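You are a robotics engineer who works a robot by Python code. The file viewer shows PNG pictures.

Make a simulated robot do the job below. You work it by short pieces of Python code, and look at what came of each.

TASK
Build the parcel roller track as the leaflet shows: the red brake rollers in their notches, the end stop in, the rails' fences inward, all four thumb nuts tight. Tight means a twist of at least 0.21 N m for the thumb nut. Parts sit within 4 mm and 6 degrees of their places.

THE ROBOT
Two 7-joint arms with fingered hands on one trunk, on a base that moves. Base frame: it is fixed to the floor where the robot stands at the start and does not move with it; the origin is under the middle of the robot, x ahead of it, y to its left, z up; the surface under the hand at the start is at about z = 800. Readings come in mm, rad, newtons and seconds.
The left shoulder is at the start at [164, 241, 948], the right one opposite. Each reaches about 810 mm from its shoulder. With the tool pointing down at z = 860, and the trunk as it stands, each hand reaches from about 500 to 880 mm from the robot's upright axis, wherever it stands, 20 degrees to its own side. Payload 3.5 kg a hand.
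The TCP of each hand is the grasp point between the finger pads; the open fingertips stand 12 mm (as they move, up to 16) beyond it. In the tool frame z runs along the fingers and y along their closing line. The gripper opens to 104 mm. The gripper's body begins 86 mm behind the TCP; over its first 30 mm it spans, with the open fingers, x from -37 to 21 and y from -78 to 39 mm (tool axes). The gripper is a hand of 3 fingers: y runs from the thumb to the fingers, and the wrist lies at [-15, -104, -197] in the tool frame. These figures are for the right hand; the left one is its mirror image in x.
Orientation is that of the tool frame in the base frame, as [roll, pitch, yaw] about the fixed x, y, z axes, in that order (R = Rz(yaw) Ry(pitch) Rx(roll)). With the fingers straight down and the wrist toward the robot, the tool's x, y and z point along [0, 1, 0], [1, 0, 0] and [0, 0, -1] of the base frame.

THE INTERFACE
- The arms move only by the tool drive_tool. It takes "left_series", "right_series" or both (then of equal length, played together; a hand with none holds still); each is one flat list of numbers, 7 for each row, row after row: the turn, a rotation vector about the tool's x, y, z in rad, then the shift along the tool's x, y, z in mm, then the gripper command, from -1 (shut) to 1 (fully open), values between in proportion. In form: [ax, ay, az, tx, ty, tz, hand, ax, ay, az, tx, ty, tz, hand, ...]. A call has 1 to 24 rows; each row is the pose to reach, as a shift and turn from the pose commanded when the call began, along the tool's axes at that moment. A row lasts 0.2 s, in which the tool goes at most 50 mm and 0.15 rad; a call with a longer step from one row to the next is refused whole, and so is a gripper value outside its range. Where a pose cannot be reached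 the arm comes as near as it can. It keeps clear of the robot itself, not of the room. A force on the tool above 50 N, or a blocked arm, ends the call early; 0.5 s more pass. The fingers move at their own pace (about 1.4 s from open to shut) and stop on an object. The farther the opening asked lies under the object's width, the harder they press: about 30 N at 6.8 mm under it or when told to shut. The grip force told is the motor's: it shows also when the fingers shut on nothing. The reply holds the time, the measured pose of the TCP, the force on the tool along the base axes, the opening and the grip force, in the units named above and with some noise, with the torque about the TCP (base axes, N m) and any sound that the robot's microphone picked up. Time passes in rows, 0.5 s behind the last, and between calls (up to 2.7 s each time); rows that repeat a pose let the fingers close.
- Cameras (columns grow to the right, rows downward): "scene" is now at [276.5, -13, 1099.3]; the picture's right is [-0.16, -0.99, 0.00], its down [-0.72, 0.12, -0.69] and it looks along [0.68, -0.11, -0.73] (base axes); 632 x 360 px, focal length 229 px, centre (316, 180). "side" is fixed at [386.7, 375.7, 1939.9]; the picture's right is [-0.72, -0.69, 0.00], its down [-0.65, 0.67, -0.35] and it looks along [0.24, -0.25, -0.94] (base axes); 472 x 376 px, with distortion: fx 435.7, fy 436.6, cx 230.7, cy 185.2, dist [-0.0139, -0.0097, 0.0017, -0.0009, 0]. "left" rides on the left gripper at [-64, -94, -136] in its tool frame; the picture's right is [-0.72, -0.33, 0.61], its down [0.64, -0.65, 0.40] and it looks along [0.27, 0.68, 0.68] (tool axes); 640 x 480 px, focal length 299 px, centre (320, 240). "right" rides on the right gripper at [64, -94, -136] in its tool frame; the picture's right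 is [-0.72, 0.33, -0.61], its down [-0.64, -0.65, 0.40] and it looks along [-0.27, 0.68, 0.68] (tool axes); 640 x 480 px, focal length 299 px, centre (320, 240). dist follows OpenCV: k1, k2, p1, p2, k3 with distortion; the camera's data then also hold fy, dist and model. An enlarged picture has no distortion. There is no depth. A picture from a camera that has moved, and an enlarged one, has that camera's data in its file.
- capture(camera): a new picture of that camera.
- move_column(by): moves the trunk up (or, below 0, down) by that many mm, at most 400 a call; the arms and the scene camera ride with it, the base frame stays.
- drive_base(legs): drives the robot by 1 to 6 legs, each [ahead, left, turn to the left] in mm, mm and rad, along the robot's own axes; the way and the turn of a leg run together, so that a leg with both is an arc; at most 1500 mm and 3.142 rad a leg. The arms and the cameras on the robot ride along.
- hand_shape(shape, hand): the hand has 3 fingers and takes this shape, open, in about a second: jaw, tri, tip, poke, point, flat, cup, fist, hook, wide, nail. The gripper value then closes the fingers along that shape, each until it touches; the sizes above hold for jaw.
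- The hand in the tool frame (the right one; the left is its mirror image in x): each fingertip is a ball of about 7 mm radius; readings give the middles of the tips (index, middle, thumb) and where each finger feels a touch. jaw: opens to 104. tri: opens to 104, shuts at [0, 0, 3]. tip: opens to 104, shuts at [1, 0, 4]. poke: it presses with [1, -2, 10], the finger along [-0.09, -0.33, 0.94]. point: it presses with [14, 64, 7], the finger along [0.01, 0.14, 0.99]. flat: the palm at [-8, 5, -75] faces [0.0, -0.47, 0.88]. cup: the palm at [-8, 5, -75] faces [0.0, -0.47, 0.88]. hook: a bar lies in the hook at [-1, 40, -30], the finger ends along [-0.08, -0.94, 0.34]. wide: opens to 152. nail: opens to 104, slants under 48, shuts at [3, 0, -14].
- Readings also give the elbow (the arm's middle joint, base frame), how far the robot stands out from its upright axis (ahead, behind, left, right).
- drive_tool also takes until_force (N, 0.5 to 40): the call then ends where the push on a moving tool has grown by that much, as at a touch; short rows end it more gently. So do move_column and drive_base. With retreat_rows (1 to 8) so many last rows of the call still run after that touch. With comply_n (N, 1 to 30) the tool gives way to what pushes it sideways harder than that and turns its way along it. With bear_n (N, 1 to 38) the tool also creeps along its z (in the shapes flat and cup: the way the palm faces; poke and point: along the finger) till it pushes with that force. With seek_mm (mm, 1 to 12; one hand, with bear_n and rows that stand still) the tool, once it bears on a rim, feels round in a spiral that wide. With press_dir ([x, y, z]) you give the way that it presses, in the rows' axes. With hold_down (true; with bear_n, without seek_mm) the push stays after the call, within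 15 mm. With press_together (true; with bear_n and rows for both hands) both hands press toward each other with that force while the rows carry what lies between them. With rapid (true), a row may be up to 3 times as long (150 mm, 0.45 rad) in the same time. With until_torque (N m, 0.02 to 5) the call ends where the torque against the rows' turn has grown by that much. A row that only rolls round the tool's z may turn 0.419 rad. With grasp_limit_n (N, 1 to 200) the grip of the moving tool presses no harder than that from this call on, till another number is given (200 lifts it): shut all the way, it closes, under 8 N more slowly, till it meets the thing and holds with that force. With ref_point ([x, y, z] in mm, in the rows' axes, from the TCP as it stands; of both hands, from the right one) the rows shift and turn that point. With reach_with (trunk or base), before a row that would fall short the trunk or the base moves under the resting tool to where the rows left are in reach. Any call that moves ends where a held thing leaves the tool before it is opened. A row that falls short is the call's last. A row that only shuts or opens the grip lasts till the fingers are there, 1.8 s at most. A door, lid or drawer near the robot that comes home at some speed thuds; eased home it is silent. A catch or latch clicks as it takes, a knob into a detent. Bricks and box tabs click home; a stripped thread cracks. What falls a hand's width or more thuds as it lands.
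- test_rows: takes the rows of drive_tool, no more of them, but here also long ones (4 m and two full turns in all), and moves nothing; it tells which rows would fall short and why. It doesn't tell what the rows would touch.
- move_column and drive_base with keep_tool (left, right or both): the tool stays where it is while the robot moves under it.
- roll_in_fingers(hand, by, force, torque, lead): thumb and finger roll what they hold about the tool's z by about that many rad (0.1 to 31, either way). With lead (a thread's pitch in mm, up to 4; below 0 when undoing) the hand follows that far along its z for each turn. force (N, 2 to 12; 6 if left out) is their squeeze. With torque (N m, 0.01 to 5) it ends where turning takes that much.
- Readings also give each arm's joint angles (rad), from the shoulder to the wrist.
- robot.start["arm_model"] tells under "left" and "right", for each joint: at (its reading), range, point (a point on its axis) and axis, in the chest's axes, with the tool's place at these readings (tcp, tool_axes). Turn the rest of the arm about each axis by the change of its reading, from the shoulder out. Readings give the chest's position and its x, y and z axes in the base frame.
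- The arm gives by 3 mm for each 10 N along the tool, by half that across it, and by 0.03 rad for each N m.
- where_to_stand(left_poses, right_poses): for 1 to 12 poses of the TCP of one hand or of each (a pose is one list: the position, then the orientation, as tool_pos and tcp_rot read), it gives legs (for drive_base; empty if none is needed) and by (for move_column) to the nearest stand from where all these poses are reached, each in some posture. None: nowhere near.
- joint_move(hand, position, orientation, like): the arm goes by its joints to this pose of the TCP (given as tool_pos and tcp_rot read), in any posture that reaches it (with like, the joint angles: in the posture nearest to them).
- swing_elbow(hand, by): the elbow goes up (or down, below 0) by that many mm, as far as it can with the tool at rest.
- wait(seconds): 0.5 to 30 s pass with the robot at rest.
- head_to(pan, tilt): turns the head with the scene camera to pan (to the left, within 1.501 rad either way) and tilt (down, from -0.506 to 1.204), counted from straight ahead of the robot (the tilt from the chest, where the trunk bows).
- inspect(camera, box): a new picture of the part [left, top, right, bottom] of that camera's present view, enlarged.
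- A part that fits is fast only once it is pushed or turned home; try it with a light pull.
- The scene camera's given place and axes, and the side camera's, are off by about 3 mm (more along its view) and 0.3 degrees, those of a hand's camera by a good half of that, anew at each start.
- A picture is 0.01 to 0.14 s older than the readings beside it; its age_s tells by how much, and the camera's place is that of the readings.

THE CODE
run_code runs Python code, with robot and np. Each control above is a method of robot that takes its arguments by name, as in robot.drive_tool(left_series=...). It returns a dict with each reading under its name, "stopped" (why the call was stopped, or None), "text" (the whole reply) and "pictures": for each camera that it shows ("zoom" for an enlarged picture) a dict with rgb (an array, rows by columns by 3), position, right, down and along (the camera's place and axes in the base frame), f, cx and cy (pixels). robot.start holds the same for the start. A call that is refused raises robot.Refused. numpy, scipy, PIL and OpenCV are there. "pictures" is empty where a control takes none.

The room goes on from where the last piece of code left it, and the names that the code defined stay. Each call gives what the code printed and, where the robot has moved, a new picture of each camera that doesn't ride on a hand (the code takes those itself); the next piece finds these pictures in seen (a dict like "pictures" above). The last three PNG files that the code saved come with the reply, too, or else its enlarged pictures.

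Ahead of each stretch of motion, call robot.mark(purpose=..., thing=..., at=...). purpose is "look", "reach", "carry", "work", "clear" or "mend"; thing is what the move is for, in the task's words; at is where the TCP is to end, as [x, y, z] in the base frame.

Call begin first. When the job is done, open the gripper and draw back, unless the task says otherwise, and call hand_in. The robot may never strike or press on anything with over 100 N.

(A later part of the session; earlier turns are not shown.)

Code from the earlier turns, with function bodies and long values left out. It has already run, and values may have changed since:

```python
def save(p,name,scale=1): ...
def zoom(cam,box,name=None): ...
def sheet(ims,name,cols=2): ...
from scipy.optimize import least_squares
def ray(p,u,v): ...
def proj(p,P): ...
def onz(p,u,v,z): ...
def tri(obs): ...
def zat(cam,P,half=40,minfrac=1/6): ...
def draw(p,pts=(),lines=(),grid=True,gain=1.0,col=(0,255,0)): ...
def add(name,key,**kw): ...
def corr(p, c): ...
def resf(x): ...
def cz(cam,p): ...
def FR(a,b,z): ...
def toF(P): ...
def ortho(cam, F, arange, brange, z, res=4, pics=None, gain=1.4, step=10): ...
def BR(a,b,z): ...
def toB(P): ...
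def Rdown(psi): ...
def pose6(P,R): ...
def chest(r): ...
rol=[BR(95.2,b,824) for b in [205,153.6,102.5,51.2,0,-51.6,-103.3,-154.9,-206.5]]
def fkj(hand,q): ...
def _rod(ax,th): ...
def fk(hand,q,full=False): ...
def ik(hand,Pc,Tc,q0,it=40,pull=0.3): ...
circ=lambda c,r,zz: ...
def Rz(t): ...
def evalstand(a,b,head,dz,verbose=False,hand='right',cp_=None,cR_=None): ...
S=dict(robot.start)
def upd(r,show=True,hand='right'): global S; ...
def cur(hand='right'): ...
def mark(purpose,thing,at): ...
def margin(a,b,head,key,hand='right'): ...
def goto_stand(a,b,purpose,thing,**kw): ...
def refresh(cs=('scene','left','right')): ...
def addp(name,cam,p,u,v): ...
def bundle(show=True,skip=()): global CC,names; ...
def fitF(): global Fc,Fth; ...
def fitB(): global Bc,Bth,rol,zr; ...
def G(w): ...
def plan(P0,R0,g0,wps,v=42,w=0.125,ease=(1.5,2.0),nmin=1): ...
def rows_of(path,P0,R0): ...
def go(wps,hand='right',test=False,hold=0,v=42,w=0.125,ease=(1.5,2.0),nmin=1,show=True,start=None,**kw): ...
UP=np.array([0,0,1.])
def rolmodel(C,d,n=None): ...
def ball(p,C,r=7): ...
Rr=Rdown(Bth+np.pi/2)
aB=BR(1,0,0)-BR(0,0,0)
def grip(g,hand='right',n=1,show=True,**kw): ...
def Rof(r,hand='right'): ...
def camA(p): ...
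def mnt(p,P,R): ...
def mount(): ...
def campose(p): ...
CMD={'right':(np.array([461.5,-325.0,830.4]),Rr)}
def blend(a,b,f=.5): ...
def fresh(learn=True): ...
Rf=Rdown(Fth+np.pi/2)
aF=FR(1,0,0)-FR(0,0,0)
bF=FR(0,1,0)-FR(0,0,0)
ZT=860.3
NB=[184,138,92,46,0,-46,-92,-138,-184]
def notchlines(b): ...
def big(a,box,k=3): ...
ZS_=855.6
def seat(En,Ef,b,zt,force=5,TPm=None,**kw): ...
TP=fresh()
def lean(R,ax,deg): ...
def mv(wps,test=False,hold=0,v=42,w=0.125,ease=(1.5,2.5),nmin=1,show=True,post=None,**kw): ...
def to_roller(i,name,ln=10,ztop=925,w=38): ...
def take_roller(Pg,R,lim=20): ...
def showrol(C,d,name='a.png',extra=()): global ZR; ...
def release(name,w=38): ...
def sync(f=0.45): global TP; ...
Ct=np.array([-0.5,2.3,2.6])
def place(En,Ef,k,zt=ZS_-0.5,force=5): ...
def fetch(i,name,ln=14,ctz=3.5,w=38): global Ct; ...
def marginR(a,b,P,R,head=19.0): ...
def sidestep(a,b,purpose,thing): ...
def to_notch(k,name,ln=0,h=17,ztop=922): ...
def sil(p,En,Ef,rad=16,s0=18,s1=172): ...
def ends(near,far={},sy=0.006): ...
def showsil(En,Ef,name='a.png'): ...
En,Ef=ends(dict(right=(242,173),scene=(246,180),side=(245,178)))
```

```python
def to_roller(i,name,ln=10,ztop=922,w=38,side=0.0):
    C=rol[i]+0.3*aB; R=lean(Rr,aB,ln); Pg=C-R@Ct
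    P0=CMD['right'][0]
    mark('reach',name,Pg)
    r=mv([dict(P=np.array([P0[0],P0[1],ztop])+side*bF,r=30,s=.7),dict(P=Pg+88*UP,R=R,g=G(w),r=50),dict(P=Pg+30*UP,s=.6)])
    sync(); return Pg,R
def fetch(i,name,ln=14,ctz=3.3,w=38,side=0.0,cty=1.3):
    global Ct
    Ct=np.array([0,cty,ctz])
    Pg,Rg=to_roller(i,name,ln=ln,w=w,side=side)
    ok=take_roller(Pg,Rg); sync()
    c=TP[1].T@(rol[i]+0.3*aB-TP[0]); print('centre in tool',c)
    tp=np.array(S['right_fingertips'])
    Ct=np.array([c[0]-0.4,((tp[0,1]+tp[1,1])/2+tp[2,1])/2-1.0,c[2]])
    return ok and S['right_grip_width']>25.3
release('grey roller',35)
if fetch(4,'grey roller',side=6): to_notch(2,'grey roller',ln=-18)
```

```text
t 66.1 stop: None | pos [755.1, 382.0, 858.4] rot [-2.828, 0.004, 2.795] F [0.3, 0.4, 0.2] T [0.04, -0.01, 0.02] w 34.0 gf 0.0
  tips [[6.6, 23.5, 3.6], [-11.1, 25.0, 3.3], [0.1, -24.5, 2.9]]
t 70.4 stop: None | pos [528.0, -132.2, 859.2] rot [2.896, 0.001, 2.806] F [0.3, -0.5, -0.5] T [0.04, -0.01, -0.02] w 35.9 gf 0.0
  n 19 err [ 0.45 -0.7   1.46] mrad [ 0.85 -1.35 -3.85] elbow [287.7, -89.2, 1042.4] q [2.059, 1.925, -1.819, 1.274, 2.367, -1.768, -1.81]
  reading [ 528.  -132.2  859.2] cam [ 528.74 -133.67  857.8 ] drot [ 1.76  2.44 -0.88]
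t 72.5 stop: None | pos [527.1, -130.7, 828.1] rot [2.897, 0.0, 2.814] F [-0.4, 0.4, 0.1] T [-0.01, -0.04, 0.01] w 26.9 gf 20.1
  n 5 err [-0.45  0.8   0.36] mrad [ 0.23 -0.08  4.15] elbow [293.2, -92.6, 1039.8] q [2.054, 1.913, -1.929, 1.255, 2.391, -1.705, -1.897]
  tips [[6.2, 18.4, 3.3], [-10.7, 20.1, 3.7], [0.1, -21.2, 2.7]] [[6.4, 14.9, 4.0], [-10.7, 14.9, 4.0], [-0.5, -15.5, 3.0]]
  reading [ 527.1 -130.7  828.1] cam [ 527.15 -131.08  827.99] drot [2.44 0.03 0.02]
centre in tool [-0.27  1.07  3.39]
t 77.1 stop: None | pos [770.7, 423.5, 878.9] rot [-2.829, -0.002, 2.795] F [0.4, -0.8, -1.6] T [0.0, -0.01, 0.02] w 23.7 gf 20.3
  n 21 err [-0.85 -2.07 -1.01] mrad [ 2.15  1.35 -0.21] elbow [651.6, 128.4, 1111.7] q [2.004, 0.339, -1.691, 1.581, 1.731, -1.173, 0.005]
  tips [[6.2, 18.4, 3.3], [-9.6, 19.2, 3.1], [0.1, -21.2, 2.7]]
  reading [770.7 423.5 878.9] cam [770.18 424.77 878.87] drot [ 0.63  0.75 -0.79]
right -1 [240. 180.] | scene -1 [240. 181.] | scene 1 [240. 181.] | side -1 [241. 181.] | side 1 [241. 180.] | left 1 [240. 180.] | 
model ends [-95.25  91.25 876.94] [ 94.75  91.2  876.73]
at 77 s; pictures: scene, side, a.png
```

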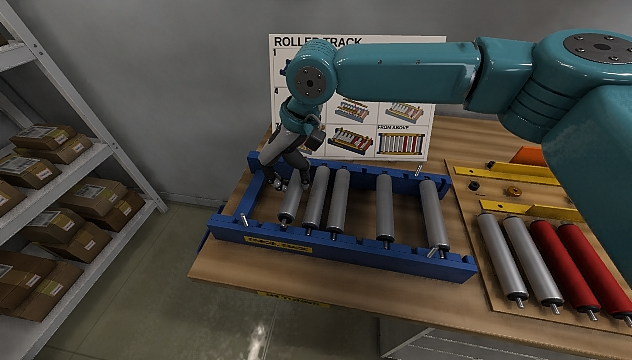

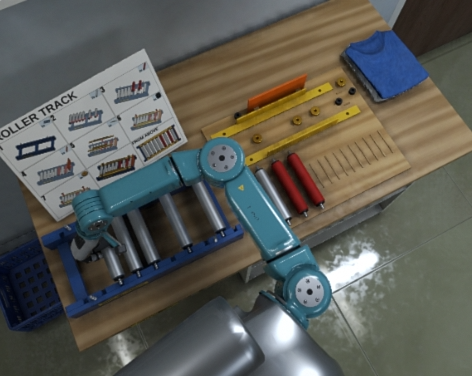

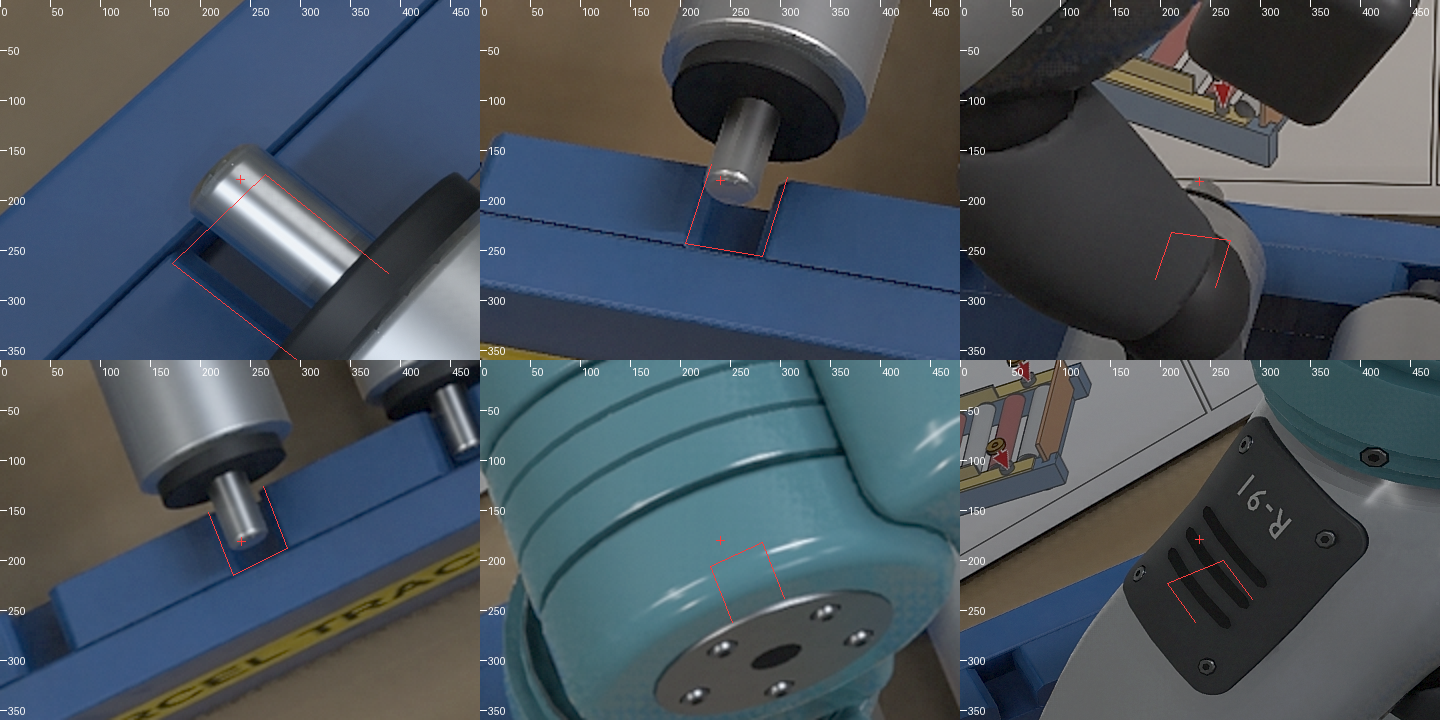

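```python
En,Ef=ends(dict(right=(226,178),scene=(251,188),side=(251,182)),dict(scene=(244,192)))
r=place(En,Ef,2)
```

```text
ends [-96.09  89.99 876.56] [ 93.41  90.07 875.63] res mm [-0.49  0.64 -0.56  0.03 -0.37  0.07  0.04 -0.22] in tool [ 0.41 -2.89  4.46]
corr [ 1.93  1.4  -8.8 ] -0.0004212760694260766 -0.004920316681410431
t 79.2 stop: stopped in row 6 (right hand): the force on the tool changed by as much as was asked; the commanded pose now lies on the row's line, as far along as the tool got | pos [773.7, 425.6, 860.6] rot [-2.831, 0.005, 2.796] F [-0.7, -1.3, -1.9] T [-0.03, 0.03, 0.02] w 23.7 gf 20.0
  n 6 err [ 0.73 -0.73  2.15] mrad [ 2.22 -2.06  1.5 ] elbow [653.9, 130.8, 1104.5] q [1.97, 0.33, -1.707, 1.574, 1.693, -1.145, 0.007]
  >> stopped in row 6 (right hand): the force on the tool changed by as much as was asked; the commanded pose now lies on the row's line, as far along as the tool got
  reading [773.7 425.6 860.6] cam [774.07 425.6  860.37] drot [-0.86 -0.42  0.79]
right -1 [240. 180.] | scene -1 [240. 181.] | scene 1 [241. 180.] | side -1 [241. 180.] | side 1 [240. 181.] | left 1 [240. 180.] | 
model ends [-95.   92.  855.6] [ 95.   92.  855.6]
at 79 s; pictures: scene, side, a.png
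```

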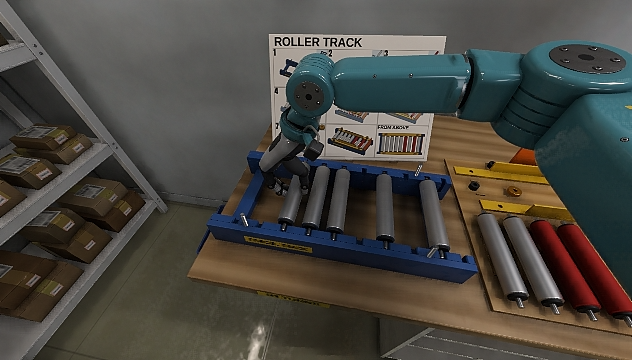

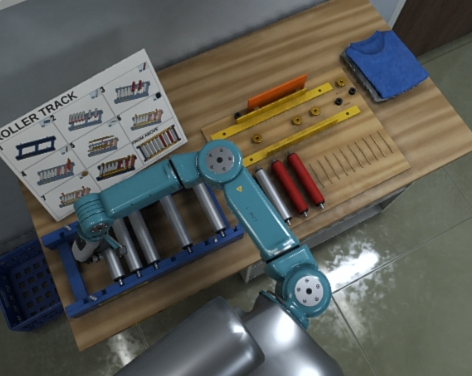

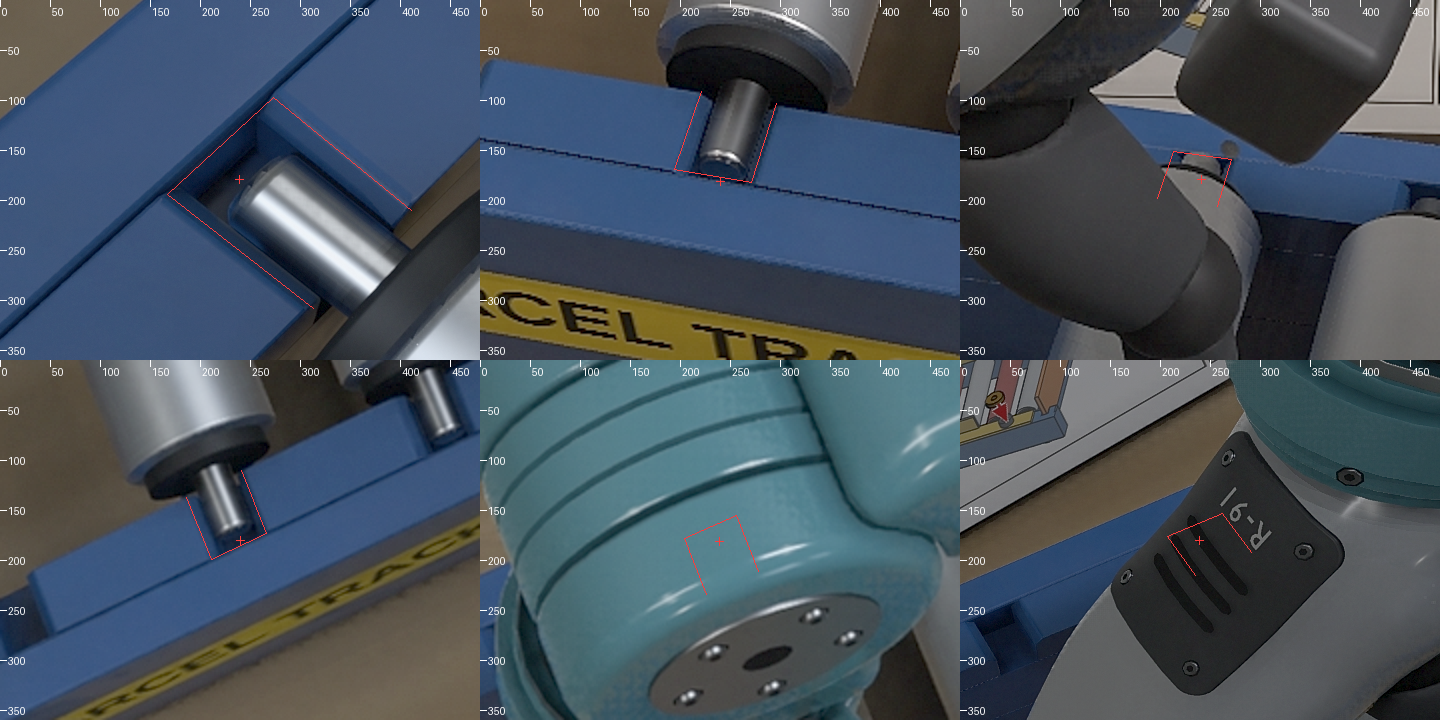

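```python
En,Ef=ends(dict(right=(261,195),scene=(242,168),side=(237,173)),dict(scene=(241,164)))
z=cz('scene',zat('scene',FR(95,70,856),10))
save(big(draw(z,gain=1.8,pts=[FR(95,92,ZS_),FR(95,46,ZS_)],col=(255,60,60)),(150,90,490,270),3),'a.png')
```

```text
ends [-93.06  92.05 856.39] [ 96.43  92.27 858.1 ] res mm [-0.08 -0.3   0.15 -0.1  -0.16 -0.33 -0.03  0.27] in tool [-0.25 -2.37  4.23]
at 79 s; pictures: a.png
```

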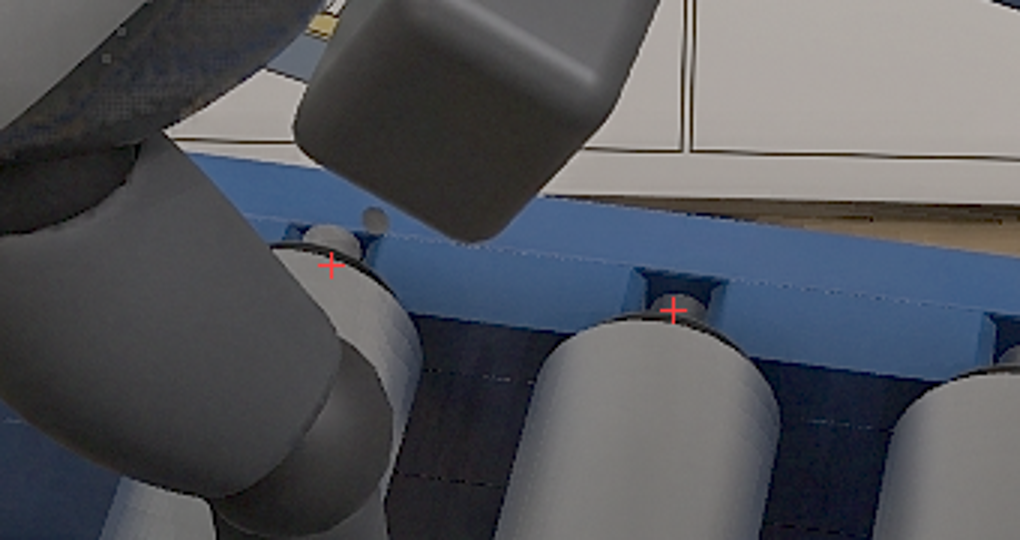

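```python
P0,R0=CMD['right']
r=mv([dict(P=P0-1.8*aF-0.3*UP),dict(P=P0-1.8*aF-1.8*UP)],v=2,ease=(.2,.5),until_force=5)
sync(); showrol(FR(0,NB[2],ZS_),aF,extra=notchlines(NB[2]))
```

```text
t 80.2 stop: None | pos [771.1, 427.9, 858.5] rot [-2.831, 0.005, 2.796] F [-1.6, -2.7, -1.8] T [0.03, 0.02, 0.04] w 22.9 gf 19.8
  n 3 err [-0.99  1.69 -0.25] mrad [ 0.19  0.1  -0.18] elbow [658.3, 133.7, 1101.9] q [1.967, 0.33, -1.709, 1.583, 1.686, -1.14, 0.017]
  reading [771.1 427.9 858.5] cam [772.12 427.89 857.09] drot [ 0.27 -0.23  1.01]
right -1 [240. 180.] | scene -1 [240. 181.] | scene 1 [241. 180.] | side -1 [241. 180.] | side 1 [240. 181.] | left 1 [240. 180.] | 
model ends [-95.   92.  855.6] [ 95.   92.  855.6]
at 80 s; pictures: scene, side, a.png
```

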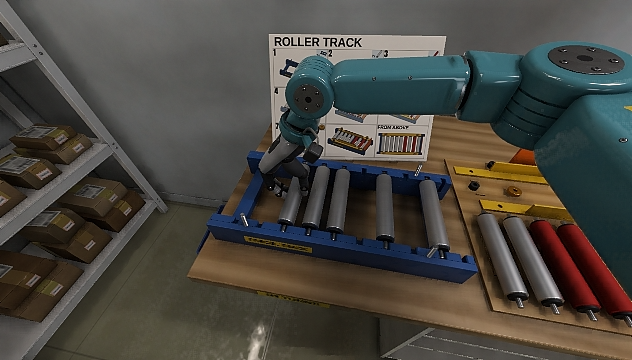

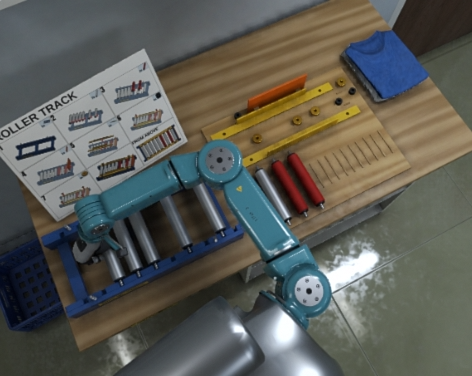

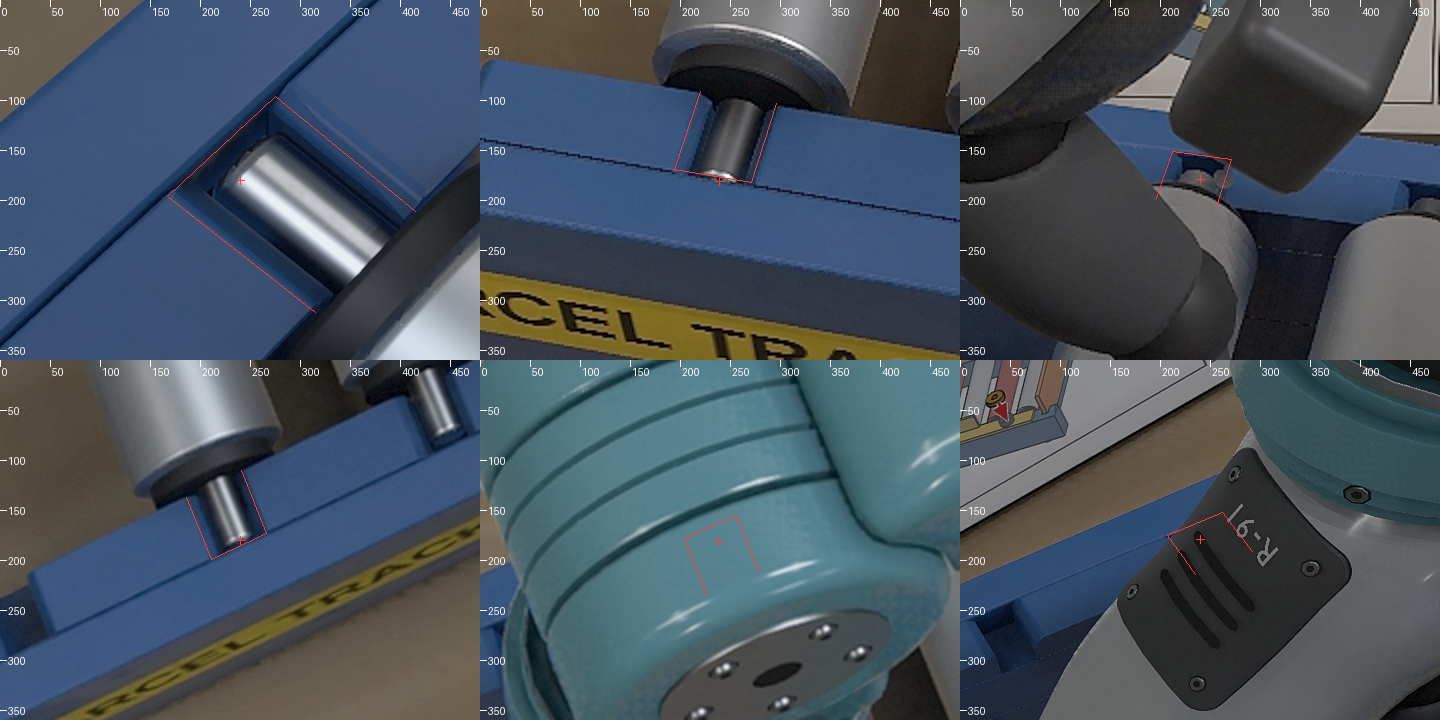

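```python
release('grey roller',35)
if fetch(0,'grey roller',ln=-15,side=6,cty=0.0,ctz=3.0): to_notch(1,'grey roller',ln=-18)
```

```text
t 81.4 stop: None | pos [771.1, 428.1, 858.5] rot [-2.831, 0.005, 2.796] F [0.9, 1.3, -0.4] T [0.01, 0.07, 0.05] w 34.9 gf 0.1
  tips [[6.8, 24.0, 3.8], [-11.1, 24.9, 3.7], [0.1, -26.5, 2.6]]
t 84.9 stop: None | pos [594.5, 63.2, 858.4] rot [-2.871, -0.001, 2.805] F [-1.2, 0.6, 0.3] T [0.0, 0.05, 0.0] w 36.7 gf 0.0
  n 16 err [-0.35 -0.68  0.65] mrad [-7.98  3.83 -4.85] elbow [337.1, -98.4, 1056.9] q [1.974, 1.751, -1.646, 2.264, 1.841, -1.353, -0.737]
  reading [594.5  63.2 858.4] cam [595.07  63.55 858.25] drot [ 0.84  1.23 -1.06]
t 87.4 stop: None | pos [595.6, 63.5, 828.3] rot [-2.881, -0.003, 2.814] F [-0.7, -0.4, 1.0] T [0.01, 0.01, 0.05] w 25.6 gf 19.9
  n 5 err [ 0.75 -0.38  0.55] mrad [2.11 2.45 4.15] elbow [338.9, -97.3, 1060.1] q [1.911, 1.752, -1.705, 2.258, 1.791, -1.253, -0.78]
  tips [[4.9, 19.2, 3.6], [-10.7, 20.2, 3.2], [-0.2, -20.6, 3.6]] [[5.5, 15.0, 4.5], [-10.9, 14.9, 4.8], [0.4, -15.1, 3.8]]
  reading [595.6  63.5 828.3] cam [595.22  63.95 828.89] drot [-1.79  0.05 -0.35]
centre in tool [0.26 0.08 3.37]
t 91.3 stop: None | pos [788.3, 469.8, 880.7] rot [-2.826, 0.003, 2.793] F [0.0, 0.2, -2.0] T [-0.01, 0.01, 0.0] w 25.1 gf 20.5
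  n 18 err [0.8  1.62 0.64] mrad [-2.37 -2.33 -2.21] elbow [658.5, 181.9, 1107.0] q [1.986, 0.171, -1.676, 1.381, 1.738, -1.194, -0.026]
  tips [[5.2, 18.9, 4.3], [-11.3, 20.5, 4.4], [-0.5, -20.2, 2.8]]
  reading [788.3 469.8 880.7] cam [788.47 469.61 880.23] drot [0.81 1.74 0.3 ]
right -1 [240. 180.] | scene -1 [240. 180.] | scene 1 [240. 180.] | side -1 [241. 180.] | side 1 [240. 180.] | left 1 [240. 180.] | 
model ends [-94.86 138.87 877.4 ] [ 95.14 138.69 877.57]
at 91 s; pictures: scene, side, a.png
```

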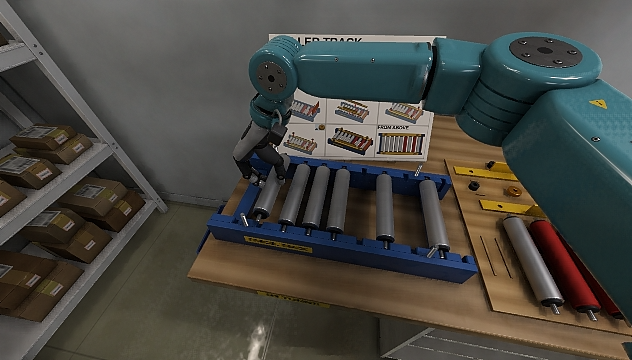

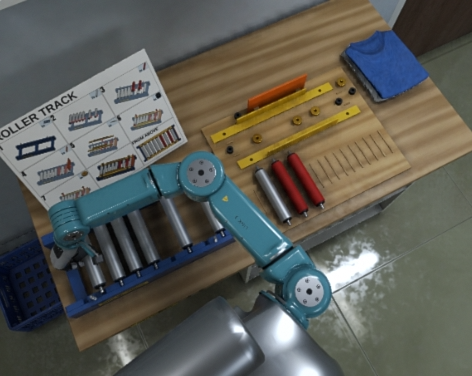

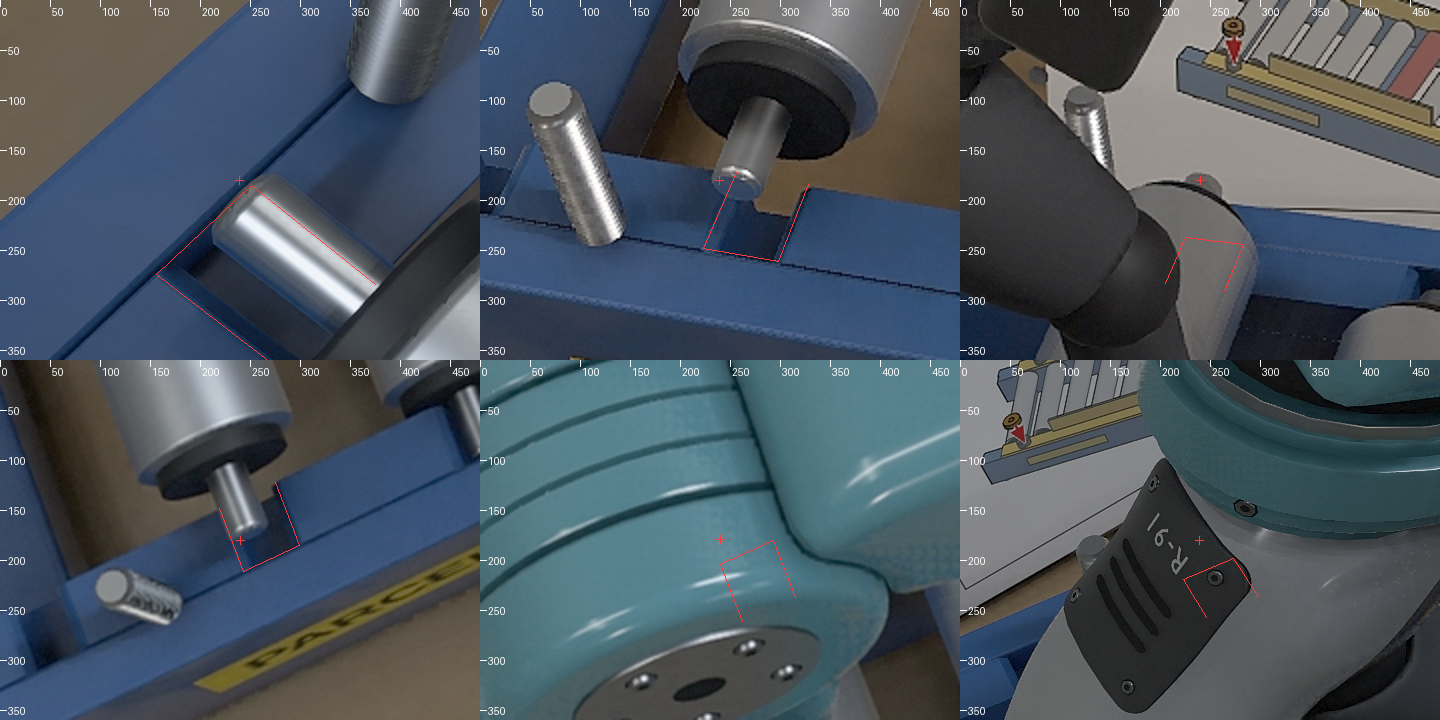

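```python
En,Ef=ends(dict(right=(243,207),scene=(258,183),side=(252,170)),dict(scene=(244,186)))
r=place(En,Ef,1)
```

```text
ends [-93.49 137.24 875.13] [ 96.01 138.05 875.61] res mm [-0.44  0.54 -0.3  -0.05 -0.65  0.38  0.34 -0.13] in tool [-1.26 -1.87  5.73]
corr [-1.07  0.76 -8.07] -0.004291418063226526 0.0025326821810003103
t 92.6 stop: None | pos [787.5, 468.9, 860.5] rot [-2.826, 0.003, 2.793] F [0.1, -0.3, -0.5] T [-0.03, 0.01, -0.01] w 25.1 gf 19.8
  n 5 err [ 0.64 -0.73  0.53] mrad [-2.36 -4.05  3.01] elbow [662.3, 180.8, 1099.6] q [1.951, 0.175, -1.691, 1.395, 1.703, -1.162, -0.014]
  reading [787.5 468.9 860.5] cam [786.42 469.22 859.44] drot [ 0.19  0.24 -1.19]
right -1 [240. 180.] | scene -1 [240. 181.] | scene 1 [240. 181.] | side -1 [241. 180.] | side 1 [241. 181.] | left 1 [240. 180.] | 
model ends [-95.  138.  855.6] [ 95.  138.  855.6]
at 93 s; pictures: scene, side, a.png
```

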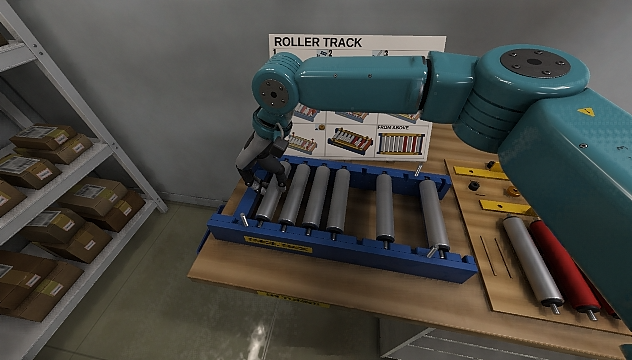

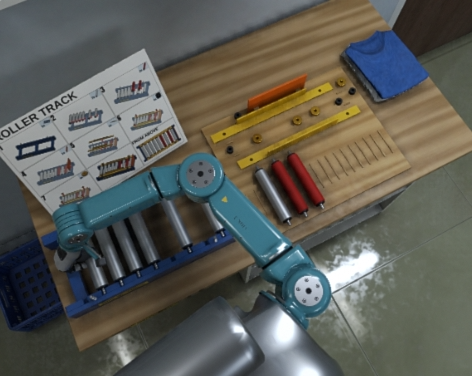

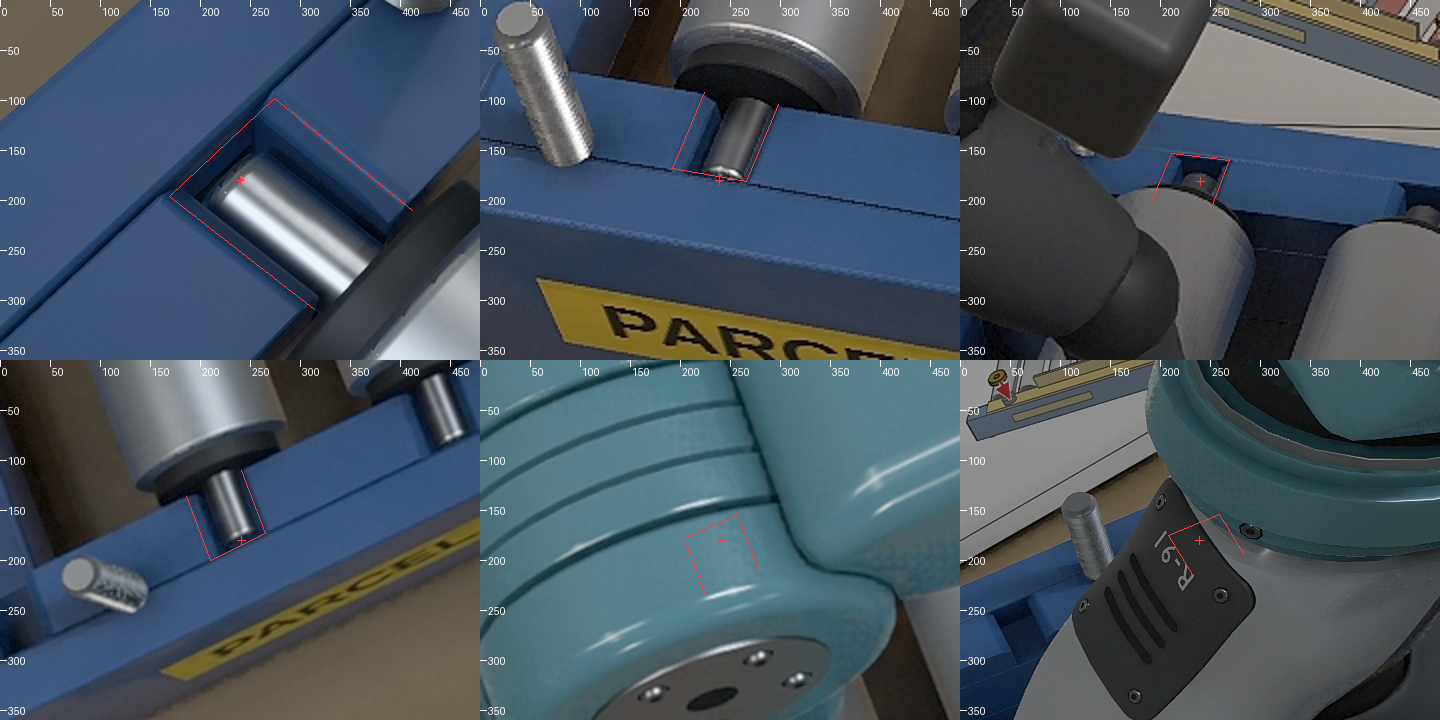

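```python
release('grey roller',35)
if fetch(1,'grey roller',ln=-15,side=6,cty=0.0,ctz=2.5): to_notch(0,'grey roller',ln=-18)
```

```text
t 94.1 stop: None | pos [787.5, 468.8, 860.5] rot [-2.826, 0.003, 2.793] F [-0.4, 0.6, 0.0] T [0.01, 0.0, -0.01] w 35.0 gf 0.1
  tips [[6.1, 25.6, 4.1], [-11.1, 23.4, 3.5], [0.4, -25.8, 3.0]]
t 98.1 stop: None | pos [577.4, 14.6, 857.5] rot [-2.88, 0.0, 2.806] F [-0.4, -0.1, 1.1] T [0.02, 0.0, 0.03] w 37.0 gf 0.1
  n 18 err [-0.7  -0.67  0.23] mrad [ 0.2  -0.07 -3.85] elbow [301.7, -92.4, 1052.1] q [2.037, 1.876, -1.695, 2.176, 1.868, -1.429, -0.937]
  reading [577.4  14.6 857.5] cam [576.    14.09 855.75] drot [ 0.76 -2.74  0.94]
t 100.4 stop: None | pos [577.2, 14.9, 827.0] rot [-2.878, 0.0, 2.815] F [-0.1, 1.5, 0.1] T [0.02, -0.02, 0.09] w 27.2 gf 20.6
  n 5 err [-0.9  -0.37 -0.27] mrad [-1.7   0.58  5.15] elbow [302.6, -94.2, 1047.6] q [2.044, 1.874, -1.812, 2.173, 1.812, -1.351, -0.97]
  tips [[5.3, 19.9, 3.8], [-11.1, 20.9, 4.2], [-0.3, -20.9, 1.9]] [[6.2, 16.4, 3.9], [-12.0, 16.8, 6.0], [-0.5, -15.3, 2.1]]
  reading [577.2  14.9 827. ] cam [576.73  15.65 827.89] drot [ 2.37 -1.75  0.66]
centre in tool [-0.48  0.18  2.53]
t 104.7 stop: None | pos [802.9, 511.5, 880.6] rot [-2.828, -0.003, 2.795] F [-0.3, -0.2, -1.8] T [0.03, 0.0, 0.0] w 26.1 gf 19.7
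  n 20 err [0.64 0.22 1.28] mrad [ 1.55  2.63 -0.21] elbow [659.0, 229.6, 1099.7] q [1.95, 0.007, -1.642, 1.143, 1.742, -1.223, -0.098]
  tips [[5.3, 19.9, 3.8], [-10.9, 20.7, 4.6], [-0.3, -20.9, 1.9]]
  reading [802.9 511.5 880.6] cam [804.01 511.27 879.91] drot [ 1.02  0.91 -0.5 ]
right -1 [240. 180.] | scene -1 [240. 180.] | scene 1 [241. 180.] | side -1 [240. 180.] | side 1 [240. 181.] | left 1 [240. 180.] | 
model ends [-94.52 184.25 877.87] [ 95.48 184.21 877.56]
at 105 s; pictures: scene, side, a.png
```

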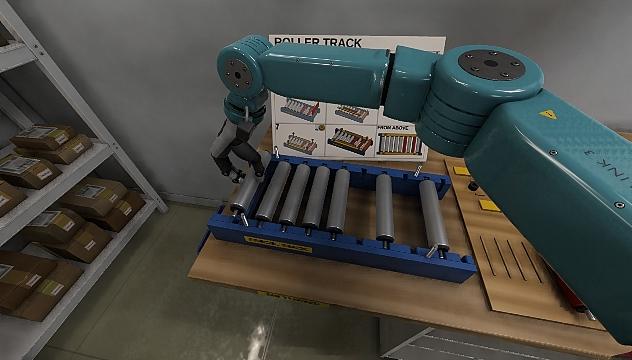

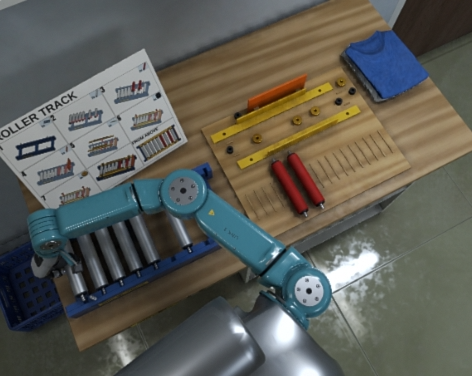

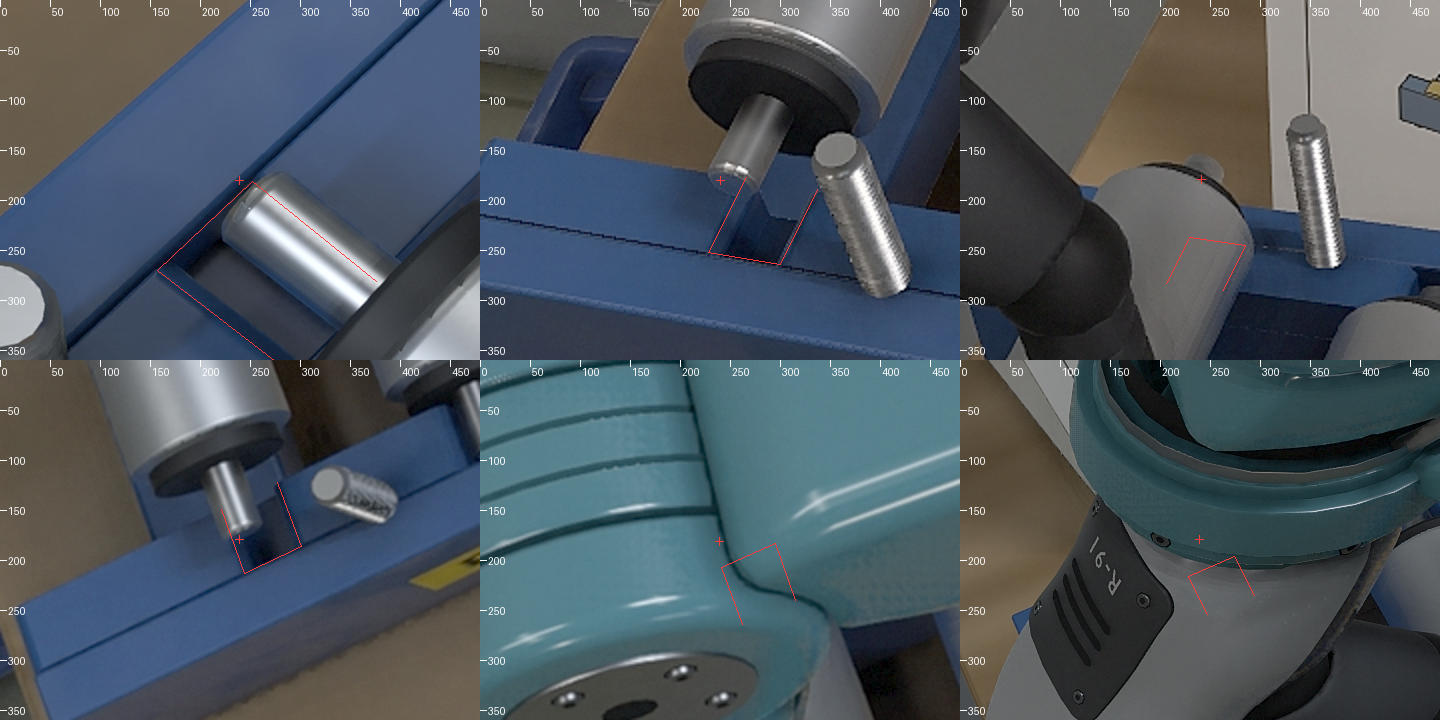

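```python
En,Ef=ends(dict(right=(252,205),scene=(253,177),side=(246,168)),dict(scene=(244,167)))
r=place(En,Ef,0)
```

```text
ends [-92.71 182.97 877.64] [ 96.79 183.72 879.03] res mm [-0.48  0.09  0.1  -0.73 -0.57  0.17  0.12  0.67] in tool [-2.44 -2.28  2.22]
corr [ -1.69   1.31 -11.03] -0.003933926358966082 0.007353717117194425
t 106.2 stop: None | pos [801.2, 513.1, 857.1] rot [-2.825, -0.012, 2.794] F [-0.8, -1.6, 0.1] T [0.01, -0.01, 0.02] w 25.8 gf 20.3
  n 6 err [0.07 0.46 0.57] mrad [-1.63  3.81  2.96] elbow [659.5, 231.2, 1093.0] q [1.929, 0.0, -1.686, 1.143, 1.747, -1.178, -0.096]
  reading [801.2 513.1 857.1] cam [801.95 513.07 856.96] drot [ 1.   -2.07 -0.23]
right -1 [240. 180.] | scene -1 [241. 180.] | scene 1 [241. 180.] | side -1 [241. 181.] | side 1 [241. 181.] | left 1 [240. 180.] | 
model ends [-95.  184.  855.6] [ 95.  184.  855.6]
at 106 s; pictures: scene, side, a.png
```

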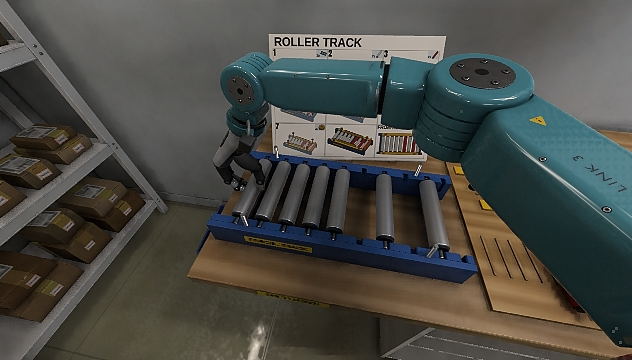

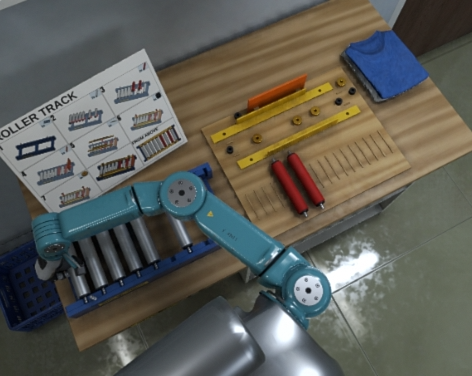

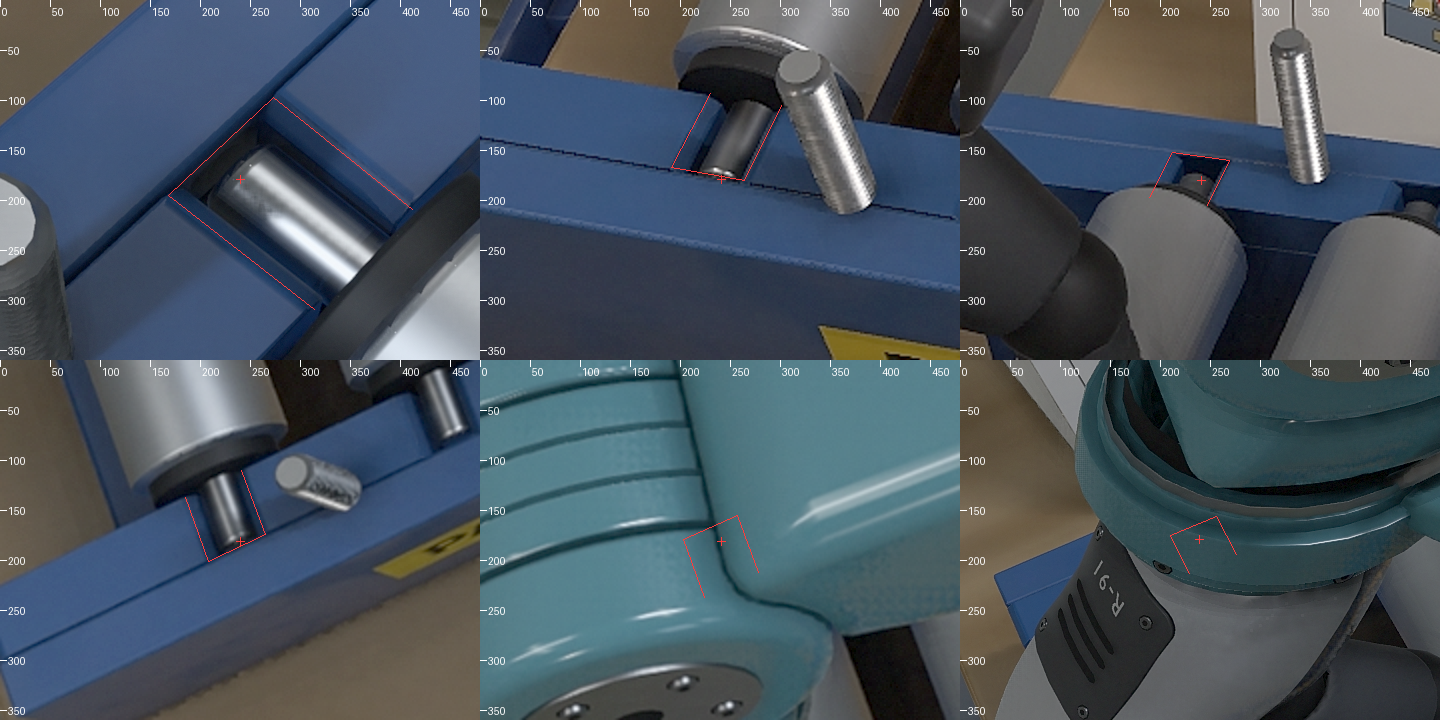

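```python
P,R=TP
ZA=cz('scene',zat('scene',P+10*UP,30)); ZB=cz('right',zat('right',P+R@np.array([0,0,-5]),30)); ZC=cz('left',zat('left',P+R@np.array([0,25,-5]),30)); ZD=cz('side',zat('side',P+R@np.array([0,25,-5]),30))
tips=[P+R@np.array(t) for t in S['right_fingertips']]
sheet([big(draw(ZA,pts=tips,gain=2,col=(255,60,60)),(156,60,476,300),2),draw(ZB,pts=tips,gain=1.8,col=(255,60,60)),draw(ZC,pts=tips,gain=1.8,col=(255,60,60)),draw(ZD,pts=tips,gain=1.8,col=(255,60,60))],'a.png')
print(S['right_fingertips'])
```

```text
[[6.2, 18.7, 4.4], [-10.9, 20.7, 4.6], [0.0, -21.1, 2.9]]
at 106 s; pictures: a.png
```

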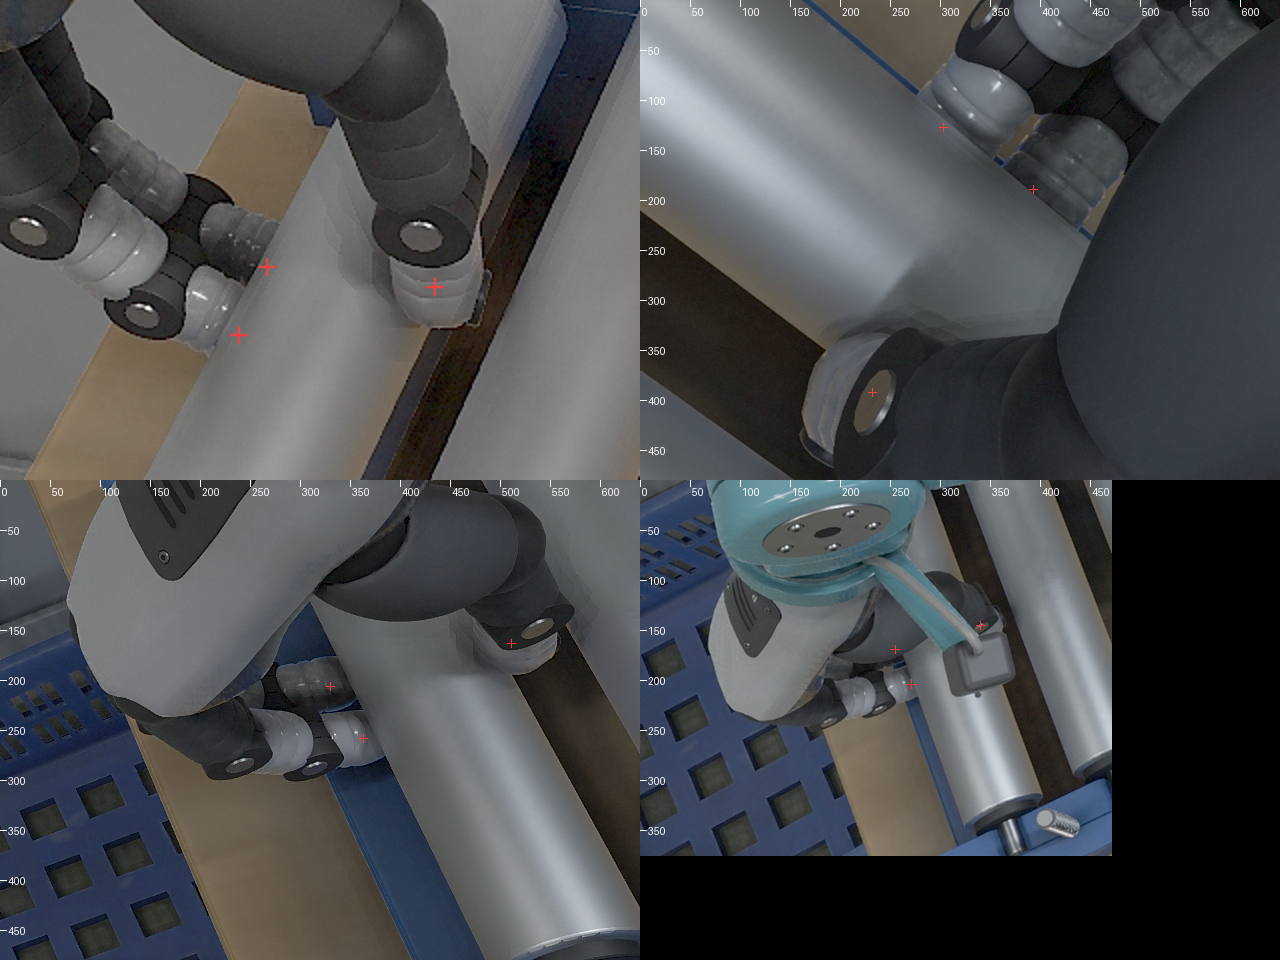

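```python
sA=lambda u,v:(ZA,156+u/2,60+v/2)
J={}
J['iDIP']=tri([sA(141,314),(ZB,341,13),(ZC,314,287)])
J['iPIP']=tri([sA(28,230),(ZC,239,284)])
J['tIP']=tri([sA(421,235),(ZB,235,401),(ZC,537,148)])
for k,(X,res) in J.items(): print(k,R.T@(X-P),res)
def onplane(p,u,v,P0,n):
    o,d=ray(p,u,v); return o+d*((P0-o)@n)/(d@n)
print('mDIP',R.T@(onplane(*sA(200,205),P+R@np.array([-11,0,0]),R[:,0])-P), R.T@(onplane(ZC,268,203,P+R@np.array([-11,0,0]),R[:,0])-P))
def need_h(ln,cz_=3.5,op=0,cy=-1.0):
    caps=[((20+op,4),(34.5+op,-4.5),7.3),((34.5+op,-4.5),(47+op,-24),7.5),((-21-op,2.8),(-30-op,-11),7.8)]
    t=np.radians(ln); out=[]
    for a,b,r in caps:
        h=-20
        for s in np.linspace(0,1,11):
            y=a[0]*(1-s)+b[0]*s-cy; up=-(a[1]*(1-s)+b[1]*s-cz_)
            Y=y*np.cos(t)-up*np.sin(t); U=y*np.sin(t)+up*np.cos(t)
            dd=(16+r)**2-(46-abs(Y))**2
            if dd>0: h=max(h,np.sqrt(dd)-U)
        out.append(round(h,1))
    return out
for ln in [-5,0,4,8,12,16]: print(ln,need_h(ln),need_h(ln,op=3),need_h(ln,6))
```

```text
iDIP [ 14.09  27.12 -10.06] [0.4, 0.7, 0.4]
iPIP [ 15.89  34.5  -34.48] [0.2, 0.2]
tIP [  8.62 -32.53 -17.85] [0.3, 0.3, 0.3]
mDIP [-11.    25.44 -12.64] [-11.    28.21 -12.88]
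-5 [np.float64(16.2), np.float64(16.4), np.float64(-0.9)] [np.float64(17.9), np.float64(17.8), np.float64(4.5)] [np.float64(13.8), np.float64(14.0), np.float64(-3.8)]
0 [np.float64(12.9), np.float64(13.0), np.float64(3.0)] [np.float64(14.6), np.float64(14.3), np.float64(7.6)] [np.float64(10.4), np.float64(10.5), np.float64(0.5)]
4 [np.float64(10.1), np.float64(10.2), np.float64(5.8)] [np.float64(12.0), np.float64(11.4), np.float64(9.9)] [np.float64(7.5), np.float64(7.6), np.float64(3.5)]
8 [np.float64(7.4), np.float64(7.4), np.float64(8.4)] [np.float64(9.3), np.float64(8.4), np.float64(12.2)] [np.float64(4.6), np.float64(4.7), np.float64(6.3)]
12 [np.float64(4.5), np.float64(4.4), np.float64(10.9)] [np.float64(6.6), np.float64(5.4), np.float64(14.4)] [np.float64(1.6), np.float64(1.6), np.float64(8.9)]
16 [np.float64(1.5), np.float64(1.3), np.float64(13.3)] [np.float64(3.7), np.float64(2.4), np.float64(16.6)] [np.float64(-1.6), np.float64(-1.6), np.float64(11.5)]
at 106 s; pictures: none, as the robot has not moved
```

```python
def to_roller(i,name,ln=10,ztop=922,w=38,side=0.0):
    C=rol[i]+0.3*aB; R=lean(Rr,aB,ln); Pg=C-R@Ct
    P0=CMD['right'][0]
    mark('reach',name,Pg)
    r=mv([dict(P=np.array([P0[0],P0[1],ztop+3])+side*bF,r=18,s=.7),dict(P=Pg+92*UP,R=R,g=G(w),r=50),dict(P=Pg+30*UP,s=.6)])
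    sync(); return Pg,R
release('grey roller',35)
if fetch(3,'red brake roller',ln=14,side=5,ctz=3.6): to_notch(5,'red brake roller',ln=2)
```

```text
t 107.2 stop: None | pos [801.6, 514.2, 857.3] rot [-2.826, -0.011, 2.794] F [-0.7, -0.1, 0.4] T [0.01, 0.0, -0.02] w 33.7 gf 0.0
  tips [[5.9, 22.8, 4.5], [-11.6, 24.0, 4.2], [0.4, -26.1, 3.2]]
t 111.9 stop: None | pos [542.3, -82.4, 856.0] rot [2.899, -0.001, 2.812] F [0.1, 0.5, -0.3] T [0.01, -0.01, 0.04] w 37.2 gf 0.1
  n 22 err [-1.7   1.34 -2.04] mrad [-1.33  1.52  2.15] elbow [269.1, -86.9, 1044.0] q [2.002, 1.988, -1.782, 1.538, 2.389, -1.616, -1.688]
  reading [542.3 -82.4 856. ] cam [541.64 -81.79 855.92] drot [-0.4  -1.67 -1.09]
t 114.1 stop: None | pos [543.1, -83.5, 829.1] rot [2.9, 0.001, 2.811] F [0.0, 0.6, -1.0] T [0.04, 0.01, 0.02] w 27.0 gf 19.7
  n 5 err [-0.9   0.24  1.06] mrad [-2.93 -0.05  1.15] elbow [274.9, -86.9, 1039.4] q [1.995, 1.974, -1.874, 1.52, 2.398, -1.553, -1.765]
  tips [[6.6, 18.5, 4.3], [-10.9, 20.3, 2.7], [0.1, -21.3, 2.8]] [[6.2, 14.5, 3.4], [-11.1, 15.3, 3.2], [-0.6, -15.9, 2.0]]
  reading [543.1 -83.5 829.1] cam [542.82 -83.15 829.64] drot [ 1.86 -0.61 -1.09]
centre in tool [-0.5   1.13  4.18]
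t 118.0 stop: None | pos [725.2, 294.7, 881.6] rot [3.103, 0.002, 2.792] F [-0.6, -0.4, -2.7] T [0.02, -0.01, 0.0] w 26.1 gf 19.7
  n 17 err [ 1.1  -0.09  0.06] mrad [ 2.78 -3.14 -3.2 ] elbow [539.2, -43.2, 1074.5] q [1.922, 1.045, -1.642, 2.1, 1.745, -0.88, -0.218]
  tips [[6.6, 18.5, 4.3], [-10.2, 18.9, 3.5], [0.1, -21.3, 2.8]]
  reading [725.2 294.7 881.6] cam [726.02 294.79 883.35] drot [-0.78 -1.4   1.35]
right -1 [240. 180.] | scene -1 [241. 181.] | scene 1 [240. 180.] | side -1 [241. 180.] | side 1 [241. 181.] | left 1 [786. 180.] | 
model ends [-94.35 -45.68 877.6 ] [ 95.65 -45.89 877.84]
at 118 s; pictures: scene, side, a.png
```

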